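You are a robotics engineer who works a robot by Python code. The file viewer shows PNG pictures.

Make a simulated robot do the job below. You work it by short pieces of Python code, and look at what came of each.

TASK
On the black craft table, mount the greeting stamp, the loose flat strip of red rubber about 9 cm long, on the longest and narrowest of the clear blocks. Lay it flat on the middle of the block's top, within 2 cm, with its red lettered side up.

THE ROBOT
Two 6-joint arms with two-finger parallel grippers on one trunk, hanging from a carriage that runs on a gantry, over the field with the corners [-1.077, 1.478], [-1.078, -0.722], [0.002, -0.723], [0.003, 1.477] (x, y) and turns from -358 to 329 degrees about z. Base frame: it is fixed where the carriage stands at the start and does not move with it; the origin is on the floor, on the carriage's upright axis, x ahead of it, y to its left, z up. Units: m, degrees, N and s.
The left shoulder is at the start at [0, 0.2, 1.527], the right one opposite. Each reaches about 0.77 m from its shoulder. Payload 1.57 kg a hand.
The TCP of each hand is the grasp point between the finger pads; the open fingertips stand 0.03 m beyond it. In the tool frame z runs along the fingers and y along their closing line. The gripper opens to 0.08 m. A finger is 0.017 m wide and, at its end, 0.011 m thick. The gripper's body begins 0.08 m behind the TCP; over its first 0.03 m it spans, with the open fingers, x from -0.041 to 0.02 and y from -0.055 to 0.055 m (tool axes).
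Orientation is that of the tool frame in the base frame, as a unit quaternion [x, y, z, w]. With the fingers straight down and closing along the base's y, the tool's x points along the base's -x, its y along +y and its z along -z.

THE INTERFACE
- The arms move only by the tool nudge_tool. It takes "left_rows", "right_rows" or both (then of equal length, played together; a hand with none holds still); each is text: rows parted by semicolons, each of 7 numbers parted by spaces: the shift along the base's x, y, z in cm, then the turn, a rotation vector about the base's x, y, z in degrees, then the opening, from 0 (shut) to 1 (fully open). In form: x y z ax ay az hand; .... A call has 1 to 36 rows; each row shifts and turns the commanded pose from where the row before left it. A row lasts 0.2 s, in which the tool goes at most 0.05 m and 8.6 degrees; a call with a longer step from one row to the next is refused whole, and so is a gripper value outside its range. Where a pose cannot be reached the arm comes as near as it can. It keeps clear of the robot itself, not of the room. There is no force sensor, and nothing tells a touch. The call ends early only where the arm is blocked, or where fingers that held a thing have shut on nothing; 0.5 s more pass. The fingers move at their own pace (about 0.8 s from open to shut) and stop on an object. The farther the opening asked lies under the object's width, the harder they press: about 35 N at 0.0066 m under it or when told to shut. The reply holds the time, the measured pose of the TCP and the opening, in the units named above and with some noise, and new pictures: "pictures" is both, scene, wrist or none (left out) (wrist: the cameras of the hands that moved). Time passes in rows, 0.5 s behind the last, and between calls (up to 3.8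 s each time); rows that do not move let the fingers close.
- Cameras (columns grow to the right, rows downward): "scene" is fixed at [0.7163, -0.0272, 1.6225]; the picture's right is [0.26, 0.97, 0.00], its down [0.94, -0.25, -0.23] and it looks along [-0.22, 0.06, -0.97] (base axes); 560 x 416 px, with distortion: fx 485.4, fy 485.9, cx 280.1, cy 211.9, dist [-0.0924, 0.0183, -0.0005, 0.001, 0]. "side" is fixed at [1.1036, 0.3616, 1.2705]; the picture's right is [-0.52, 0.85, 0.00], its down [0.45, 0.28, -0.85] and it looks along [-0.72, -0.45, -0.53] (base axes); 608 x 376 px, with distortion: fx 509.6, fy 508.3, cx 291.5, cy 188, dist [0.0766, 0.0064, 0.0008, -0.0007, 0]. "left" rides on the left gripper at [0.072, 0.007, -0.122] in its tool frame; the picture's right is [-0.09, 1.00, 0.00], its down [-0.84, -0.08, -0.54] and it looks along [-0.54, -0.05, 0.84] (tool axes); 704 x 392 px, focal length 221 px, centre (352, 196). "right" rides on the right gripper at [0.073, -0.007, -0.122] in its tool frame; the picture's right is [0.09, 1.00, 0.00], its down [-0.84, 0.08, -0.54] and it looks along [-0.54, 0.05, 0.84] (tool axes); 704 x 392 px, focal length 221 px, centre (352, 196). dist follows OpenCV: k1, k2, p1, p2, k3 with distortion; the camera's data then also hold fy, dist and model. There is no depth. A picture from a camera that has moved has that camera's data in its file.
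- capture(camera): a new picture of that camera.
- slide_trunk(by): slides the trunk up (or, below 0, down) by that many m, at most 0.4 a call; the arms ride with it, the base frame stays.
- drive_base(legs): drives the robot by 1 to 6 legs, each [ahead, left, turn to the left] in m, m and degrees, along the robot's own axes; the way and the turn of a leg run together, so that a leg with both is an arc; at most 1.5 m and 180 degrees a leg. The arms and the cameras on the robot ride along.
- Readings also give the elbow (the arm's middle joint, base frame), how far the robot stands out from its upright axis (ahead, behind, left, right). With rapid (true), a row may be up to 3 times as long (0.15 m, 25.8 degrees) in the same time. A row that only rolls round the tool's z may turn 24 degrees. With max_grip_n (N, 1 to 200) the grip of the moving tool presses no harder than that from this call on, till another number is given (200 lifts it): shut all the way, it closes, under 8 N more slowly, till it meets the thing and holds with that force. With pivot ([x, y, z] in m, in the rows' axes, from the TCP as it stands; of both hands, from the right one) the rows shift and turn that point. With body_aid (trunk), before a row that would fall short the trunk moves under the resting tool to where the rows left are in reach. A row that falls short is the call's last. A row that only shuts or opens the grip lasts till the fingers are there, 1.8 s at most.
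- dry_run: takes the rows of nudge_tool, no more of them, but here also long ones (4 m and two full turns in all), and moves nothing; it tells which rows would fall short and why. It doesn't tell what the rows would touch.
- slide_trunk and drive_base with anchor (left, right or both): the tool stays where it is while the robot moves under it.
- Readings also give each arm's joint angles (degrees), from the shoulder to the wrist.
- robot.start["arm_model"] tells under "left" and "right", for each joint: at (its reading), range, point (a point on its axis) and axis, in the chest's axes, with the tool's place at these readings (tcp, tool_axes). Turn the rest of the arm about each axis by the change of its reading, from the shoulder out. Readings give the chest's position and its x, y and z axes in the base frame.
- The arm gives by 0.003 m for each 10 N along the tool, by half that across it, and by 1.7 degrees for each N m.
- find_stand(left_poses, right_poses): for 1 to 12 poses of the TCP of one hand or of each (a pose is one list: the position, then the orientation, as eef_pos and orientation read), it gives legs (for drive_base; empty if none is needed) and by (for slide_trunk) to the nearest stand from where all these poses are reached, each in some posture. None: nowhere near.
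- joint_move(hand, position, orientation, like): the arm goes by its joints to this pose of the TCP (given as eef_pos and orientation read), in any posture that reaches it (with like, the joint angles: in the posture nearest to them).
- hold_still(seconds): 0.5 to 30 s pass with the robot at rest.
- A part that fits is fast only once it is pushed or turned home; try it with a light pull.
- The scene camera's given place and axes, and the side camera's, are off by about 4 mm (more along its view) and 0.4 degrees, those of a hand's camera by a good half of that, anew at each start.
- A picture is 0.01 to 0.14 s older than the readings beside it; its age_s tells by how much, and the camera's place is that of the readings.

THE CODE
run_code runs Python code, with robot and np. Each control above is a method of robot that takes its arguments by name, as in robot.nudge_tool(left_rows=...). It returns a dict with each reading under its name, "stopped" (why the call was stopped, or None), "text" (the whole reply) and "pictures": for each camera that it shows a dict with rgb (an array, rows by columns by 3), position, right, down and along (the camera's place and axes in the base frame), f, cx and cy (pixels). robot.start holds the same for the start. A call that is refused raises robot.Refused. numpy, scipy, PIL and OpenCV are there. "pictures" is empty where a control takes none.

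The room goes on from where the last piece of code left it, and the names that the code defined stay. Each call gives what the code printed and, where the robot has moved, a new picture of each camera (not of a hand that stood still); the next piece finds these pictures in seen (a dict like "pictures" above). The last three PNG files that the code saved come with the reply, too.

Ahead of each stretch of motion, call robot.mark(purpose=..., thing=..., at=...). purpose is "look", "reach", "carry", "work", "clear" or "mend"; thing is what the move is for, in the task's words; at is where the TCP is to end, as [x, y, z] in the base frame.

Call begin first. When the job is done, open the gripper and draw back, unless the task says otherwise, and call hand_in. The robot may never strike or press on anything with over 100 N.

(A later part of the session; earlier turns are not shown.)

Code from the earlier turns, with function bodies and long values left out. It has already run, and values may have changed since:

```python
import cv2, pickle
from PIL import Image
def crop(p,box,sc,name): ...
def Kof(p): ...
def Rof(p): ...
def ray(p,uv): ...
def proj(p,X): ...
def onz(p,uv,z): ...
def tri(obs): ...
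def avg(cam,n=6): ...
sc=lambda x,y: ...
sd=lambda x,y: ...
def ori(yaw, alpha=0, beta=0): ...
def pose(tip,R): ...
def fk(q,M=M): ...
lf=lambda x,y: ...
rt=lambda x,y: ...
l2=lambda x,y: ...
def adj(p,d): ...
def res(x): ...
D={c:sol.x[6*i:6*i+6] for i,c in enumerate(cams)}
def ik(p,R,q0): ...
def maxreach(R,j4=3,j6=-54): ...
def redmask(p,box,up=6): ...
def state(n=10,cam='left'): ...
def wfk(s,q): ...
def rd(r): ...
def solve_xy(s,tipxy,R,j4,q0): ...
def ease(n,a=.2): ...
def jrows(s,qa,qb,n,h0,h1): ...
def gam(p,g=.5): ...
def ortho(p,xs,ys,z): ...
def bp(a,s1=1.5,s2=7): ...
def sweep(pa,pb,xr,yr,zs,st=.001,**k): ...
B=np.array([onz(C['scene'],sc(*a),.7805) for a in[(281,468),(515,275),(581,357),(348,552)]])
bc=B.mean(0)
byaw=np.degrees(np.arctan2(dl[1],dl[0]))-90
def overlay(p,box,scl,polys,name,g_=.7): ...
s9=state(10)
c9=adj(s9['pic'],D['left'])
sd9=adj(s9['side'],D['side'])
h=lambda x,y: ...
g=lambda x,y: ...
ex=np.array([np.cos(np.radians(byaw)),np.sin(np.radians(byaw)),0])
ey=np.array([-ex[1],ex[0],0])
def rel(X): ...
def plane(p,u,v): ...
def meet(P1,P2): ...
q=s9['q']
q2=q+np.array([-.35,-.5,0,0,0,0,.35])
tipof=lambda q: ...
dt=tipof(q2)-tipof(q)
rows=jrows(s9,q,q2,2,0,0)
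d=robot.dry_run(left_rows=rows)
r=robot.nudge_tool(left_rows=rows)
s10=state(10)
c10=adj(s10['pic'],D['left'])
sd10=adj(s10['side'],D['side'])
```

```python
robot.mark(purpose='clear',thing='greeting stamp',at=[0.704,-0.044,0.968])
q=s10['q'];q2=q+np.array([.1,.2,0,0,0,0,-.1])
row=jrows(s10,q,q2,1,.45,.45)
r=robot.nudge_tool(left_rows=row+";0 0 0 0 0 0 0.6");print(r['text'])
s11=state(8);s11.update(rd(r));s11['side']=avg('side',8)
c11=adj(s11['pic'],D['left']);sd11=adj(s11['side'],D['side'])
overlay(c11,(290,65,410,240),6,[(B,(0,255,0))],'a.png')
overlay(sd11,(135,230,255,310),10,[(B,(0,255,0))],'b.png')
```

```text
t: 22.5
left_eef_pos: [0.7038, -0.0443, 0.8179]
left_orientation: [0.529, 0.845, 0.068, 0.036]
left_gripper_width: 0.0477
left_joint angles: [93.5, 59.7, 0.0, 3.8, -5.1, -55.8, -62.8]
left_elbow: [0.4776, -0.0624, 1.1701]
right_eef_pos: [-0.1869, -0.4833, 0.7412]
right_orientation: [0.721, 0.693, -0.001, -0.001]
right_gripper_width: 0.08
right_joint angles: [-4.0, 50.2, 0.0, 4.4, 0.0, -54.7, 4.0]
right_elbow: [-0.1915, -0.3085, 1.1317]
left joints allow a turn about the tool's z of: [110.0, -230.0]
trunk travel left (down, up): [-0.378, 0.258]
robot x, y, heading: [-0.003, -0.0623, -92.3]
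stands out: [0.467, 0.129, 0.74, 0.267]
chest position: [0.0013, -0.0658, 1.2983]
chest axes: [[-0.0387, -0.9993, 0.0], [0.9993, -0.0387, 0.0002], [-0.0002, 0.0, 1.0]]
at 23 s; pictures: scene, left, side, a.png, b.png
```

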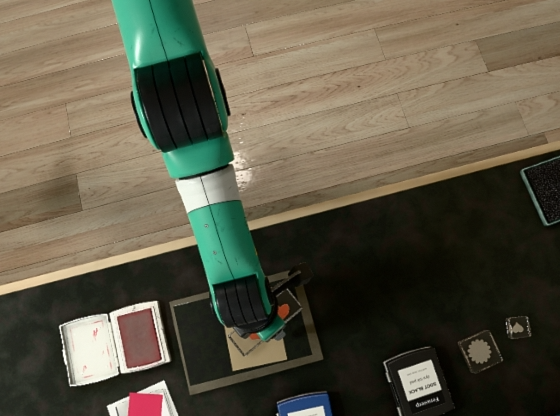

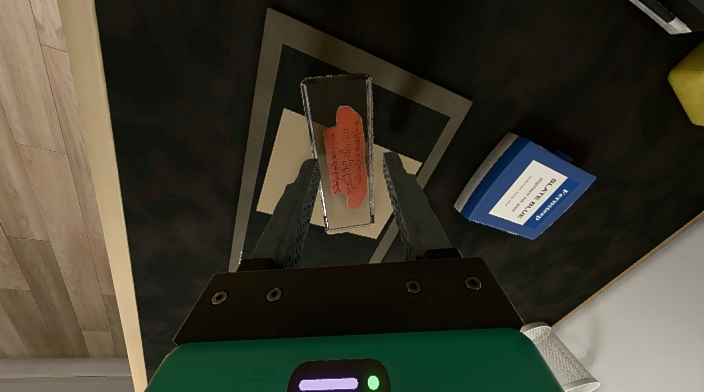

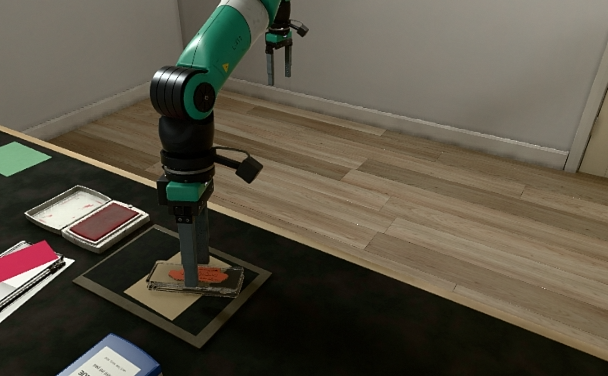

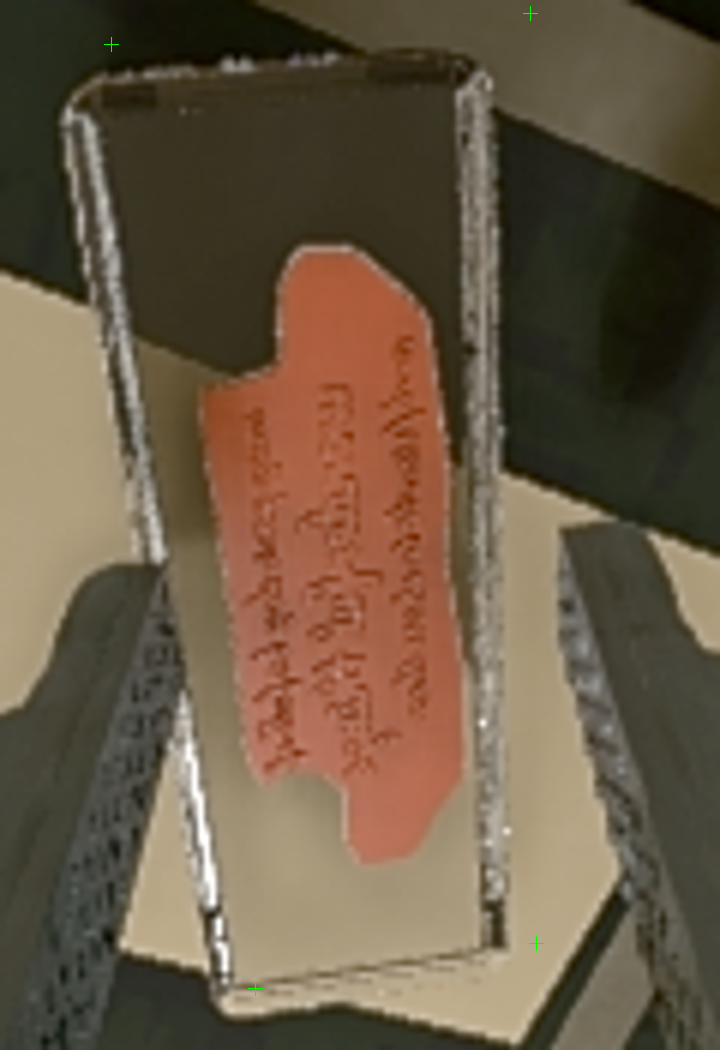

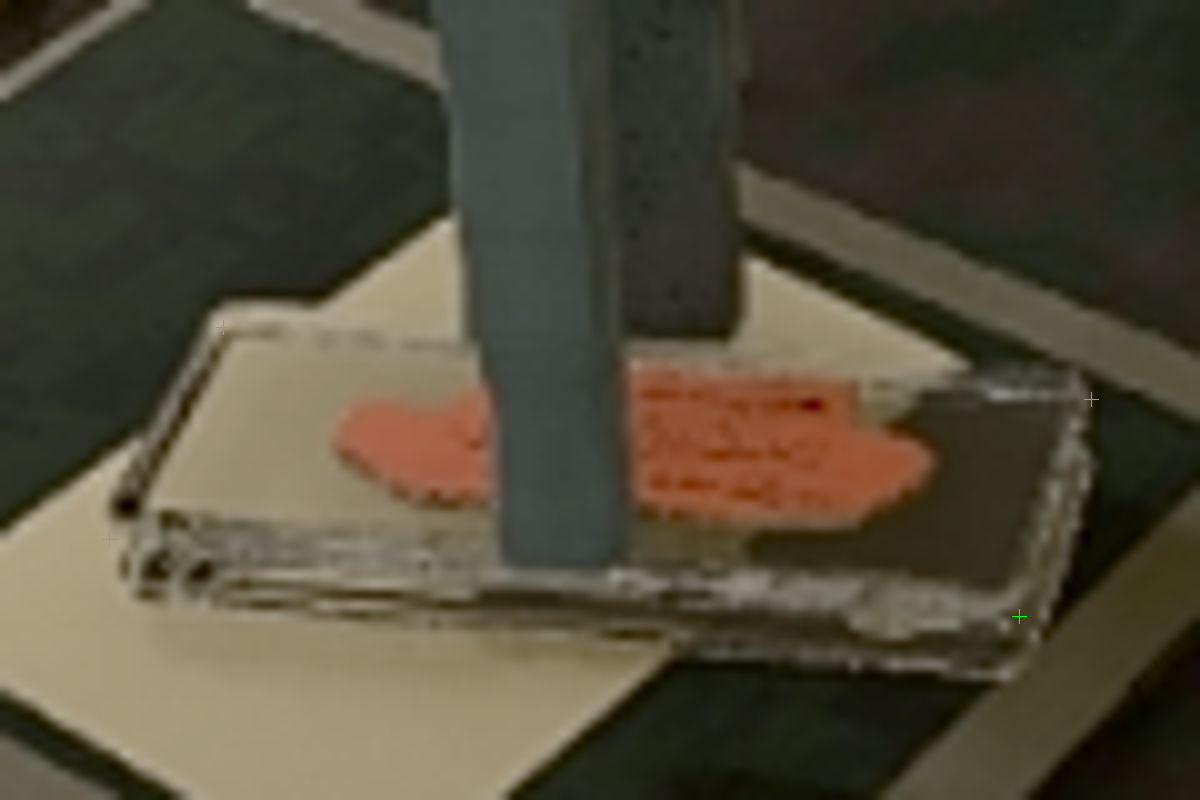

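```python
r=robot.slide_trunk(by=0.15);print(r['text'])
s12=state(8);s12.update(rd(r));s12['side']=avg('side',8)
c12=adj(s12['pic'],D['left']);sd12=adj(s12['side'],D['side'])
def top(p,name):
    a=np.arange(-.08,.08,.0002);b=np.arange(-.045,.045,.0002);U,V=np.meshgrid(a,b)
    X=bc+U.reshape(-1,1)*ey+V.reshape(-1,1)*ex;X[:,2]=.783
    uv=proj(p,X).astype(np.float32).reshape(*U.shape,2)
    Image.fromarray(cv2.remap(gam(p,.7),uv[...,0],uv[...,1],cv2.INTER_CUBIC)).save(name)
top(c12,'a.png');top(sd12,'b.png')
crop(gam(sd12,.7),(135,240,255,310),10,'c.png')
```

```text
t: 25.0
left_eef_pos: [0.703, -0.0448, 0.9667]
left_orientation: [0.528, 0.845, 0.069, 0.039]
left_gripper_width: 0.0477
left_joint angles: [93.6, 60.3, 0.0, 2.1, -5.0, -54.6, -62.8]
left_elbow: [0.4782, -0.0665, 1.3234]
right_eef_pos: [-0.1853, -0.483, 0.8918]
right_orientation: [0.721, 0.693, -0.001, -0.001]
right_gripper_width: 0.08
right_joint angles: [-4.0, 50.4, 0.0, 4.2, 0.0, -54.6, 4.0]
right_elbow: [-0.1883, -0.3123, 1.2813]
trunk travel left (down, up): [-0.528, 0.108]
robot x, y, heading: [-0.003, -0.0623, -92.3]
stands out: [0.467, 0.129, 0.74, 0.267]
chest position: [-0.0003, -0.065, 1.4491]
chest axes: [[-0.0386, -0.9993, 0.0], [0.9993, -0.0386, 0.0], [0.0, 0.0, 1.0]]
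at 25 s; pictures: scene, right, left, side, a.png, b.png, c.png
```

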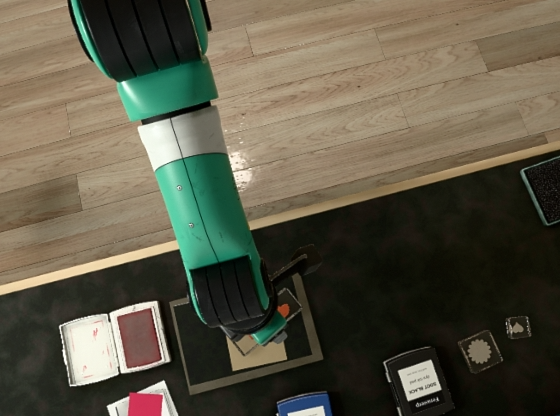

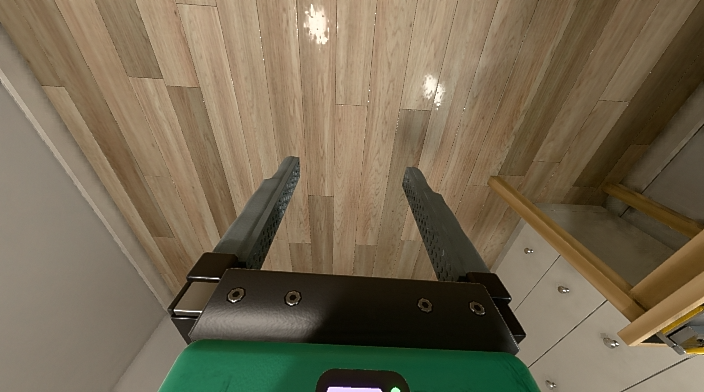

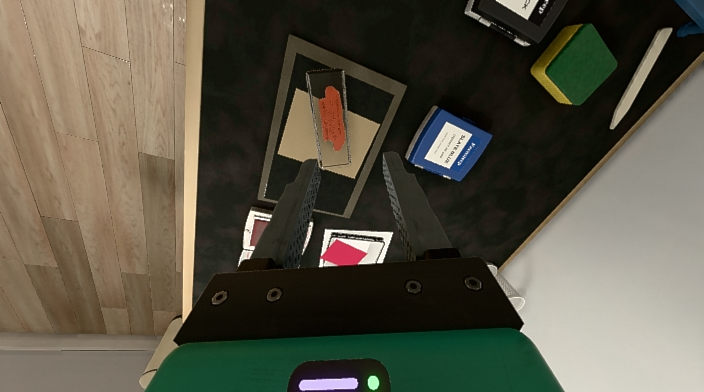

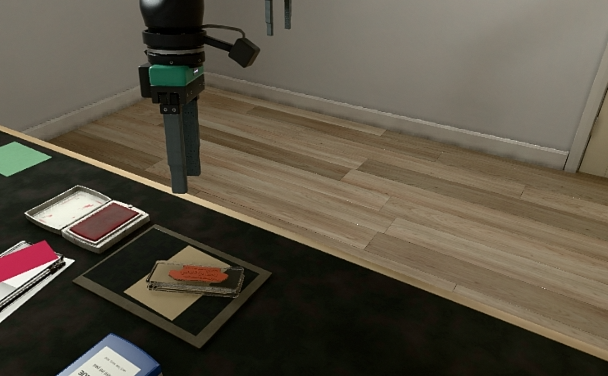

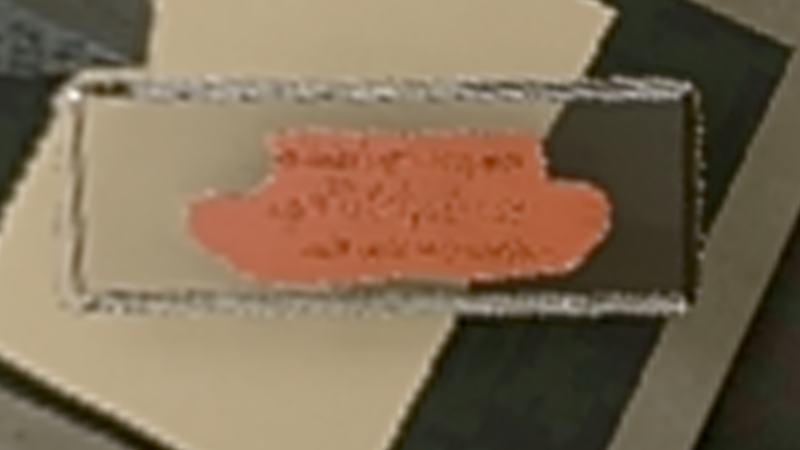

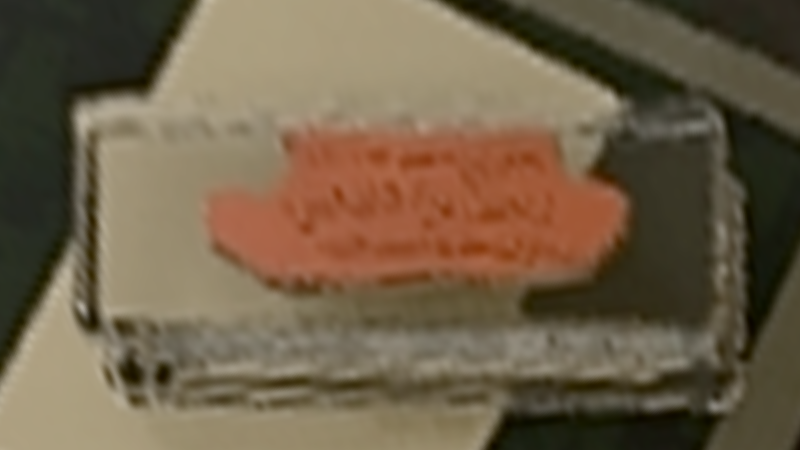

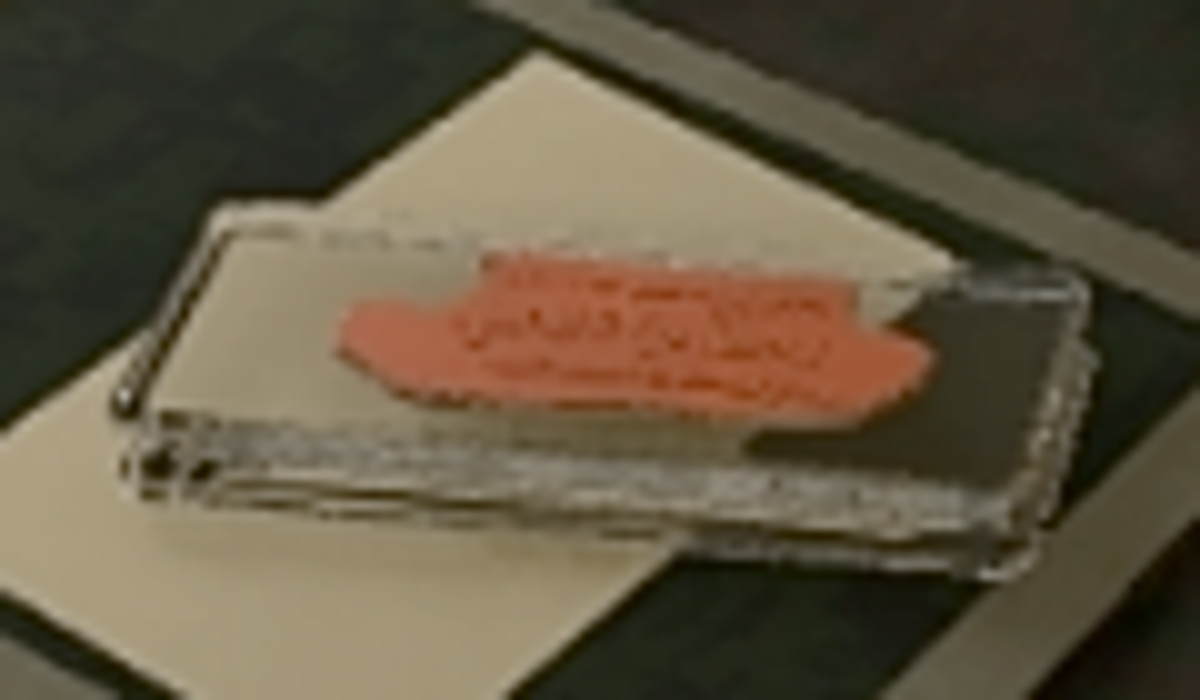

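Request:
hand_in()

```text
Handed in.
```

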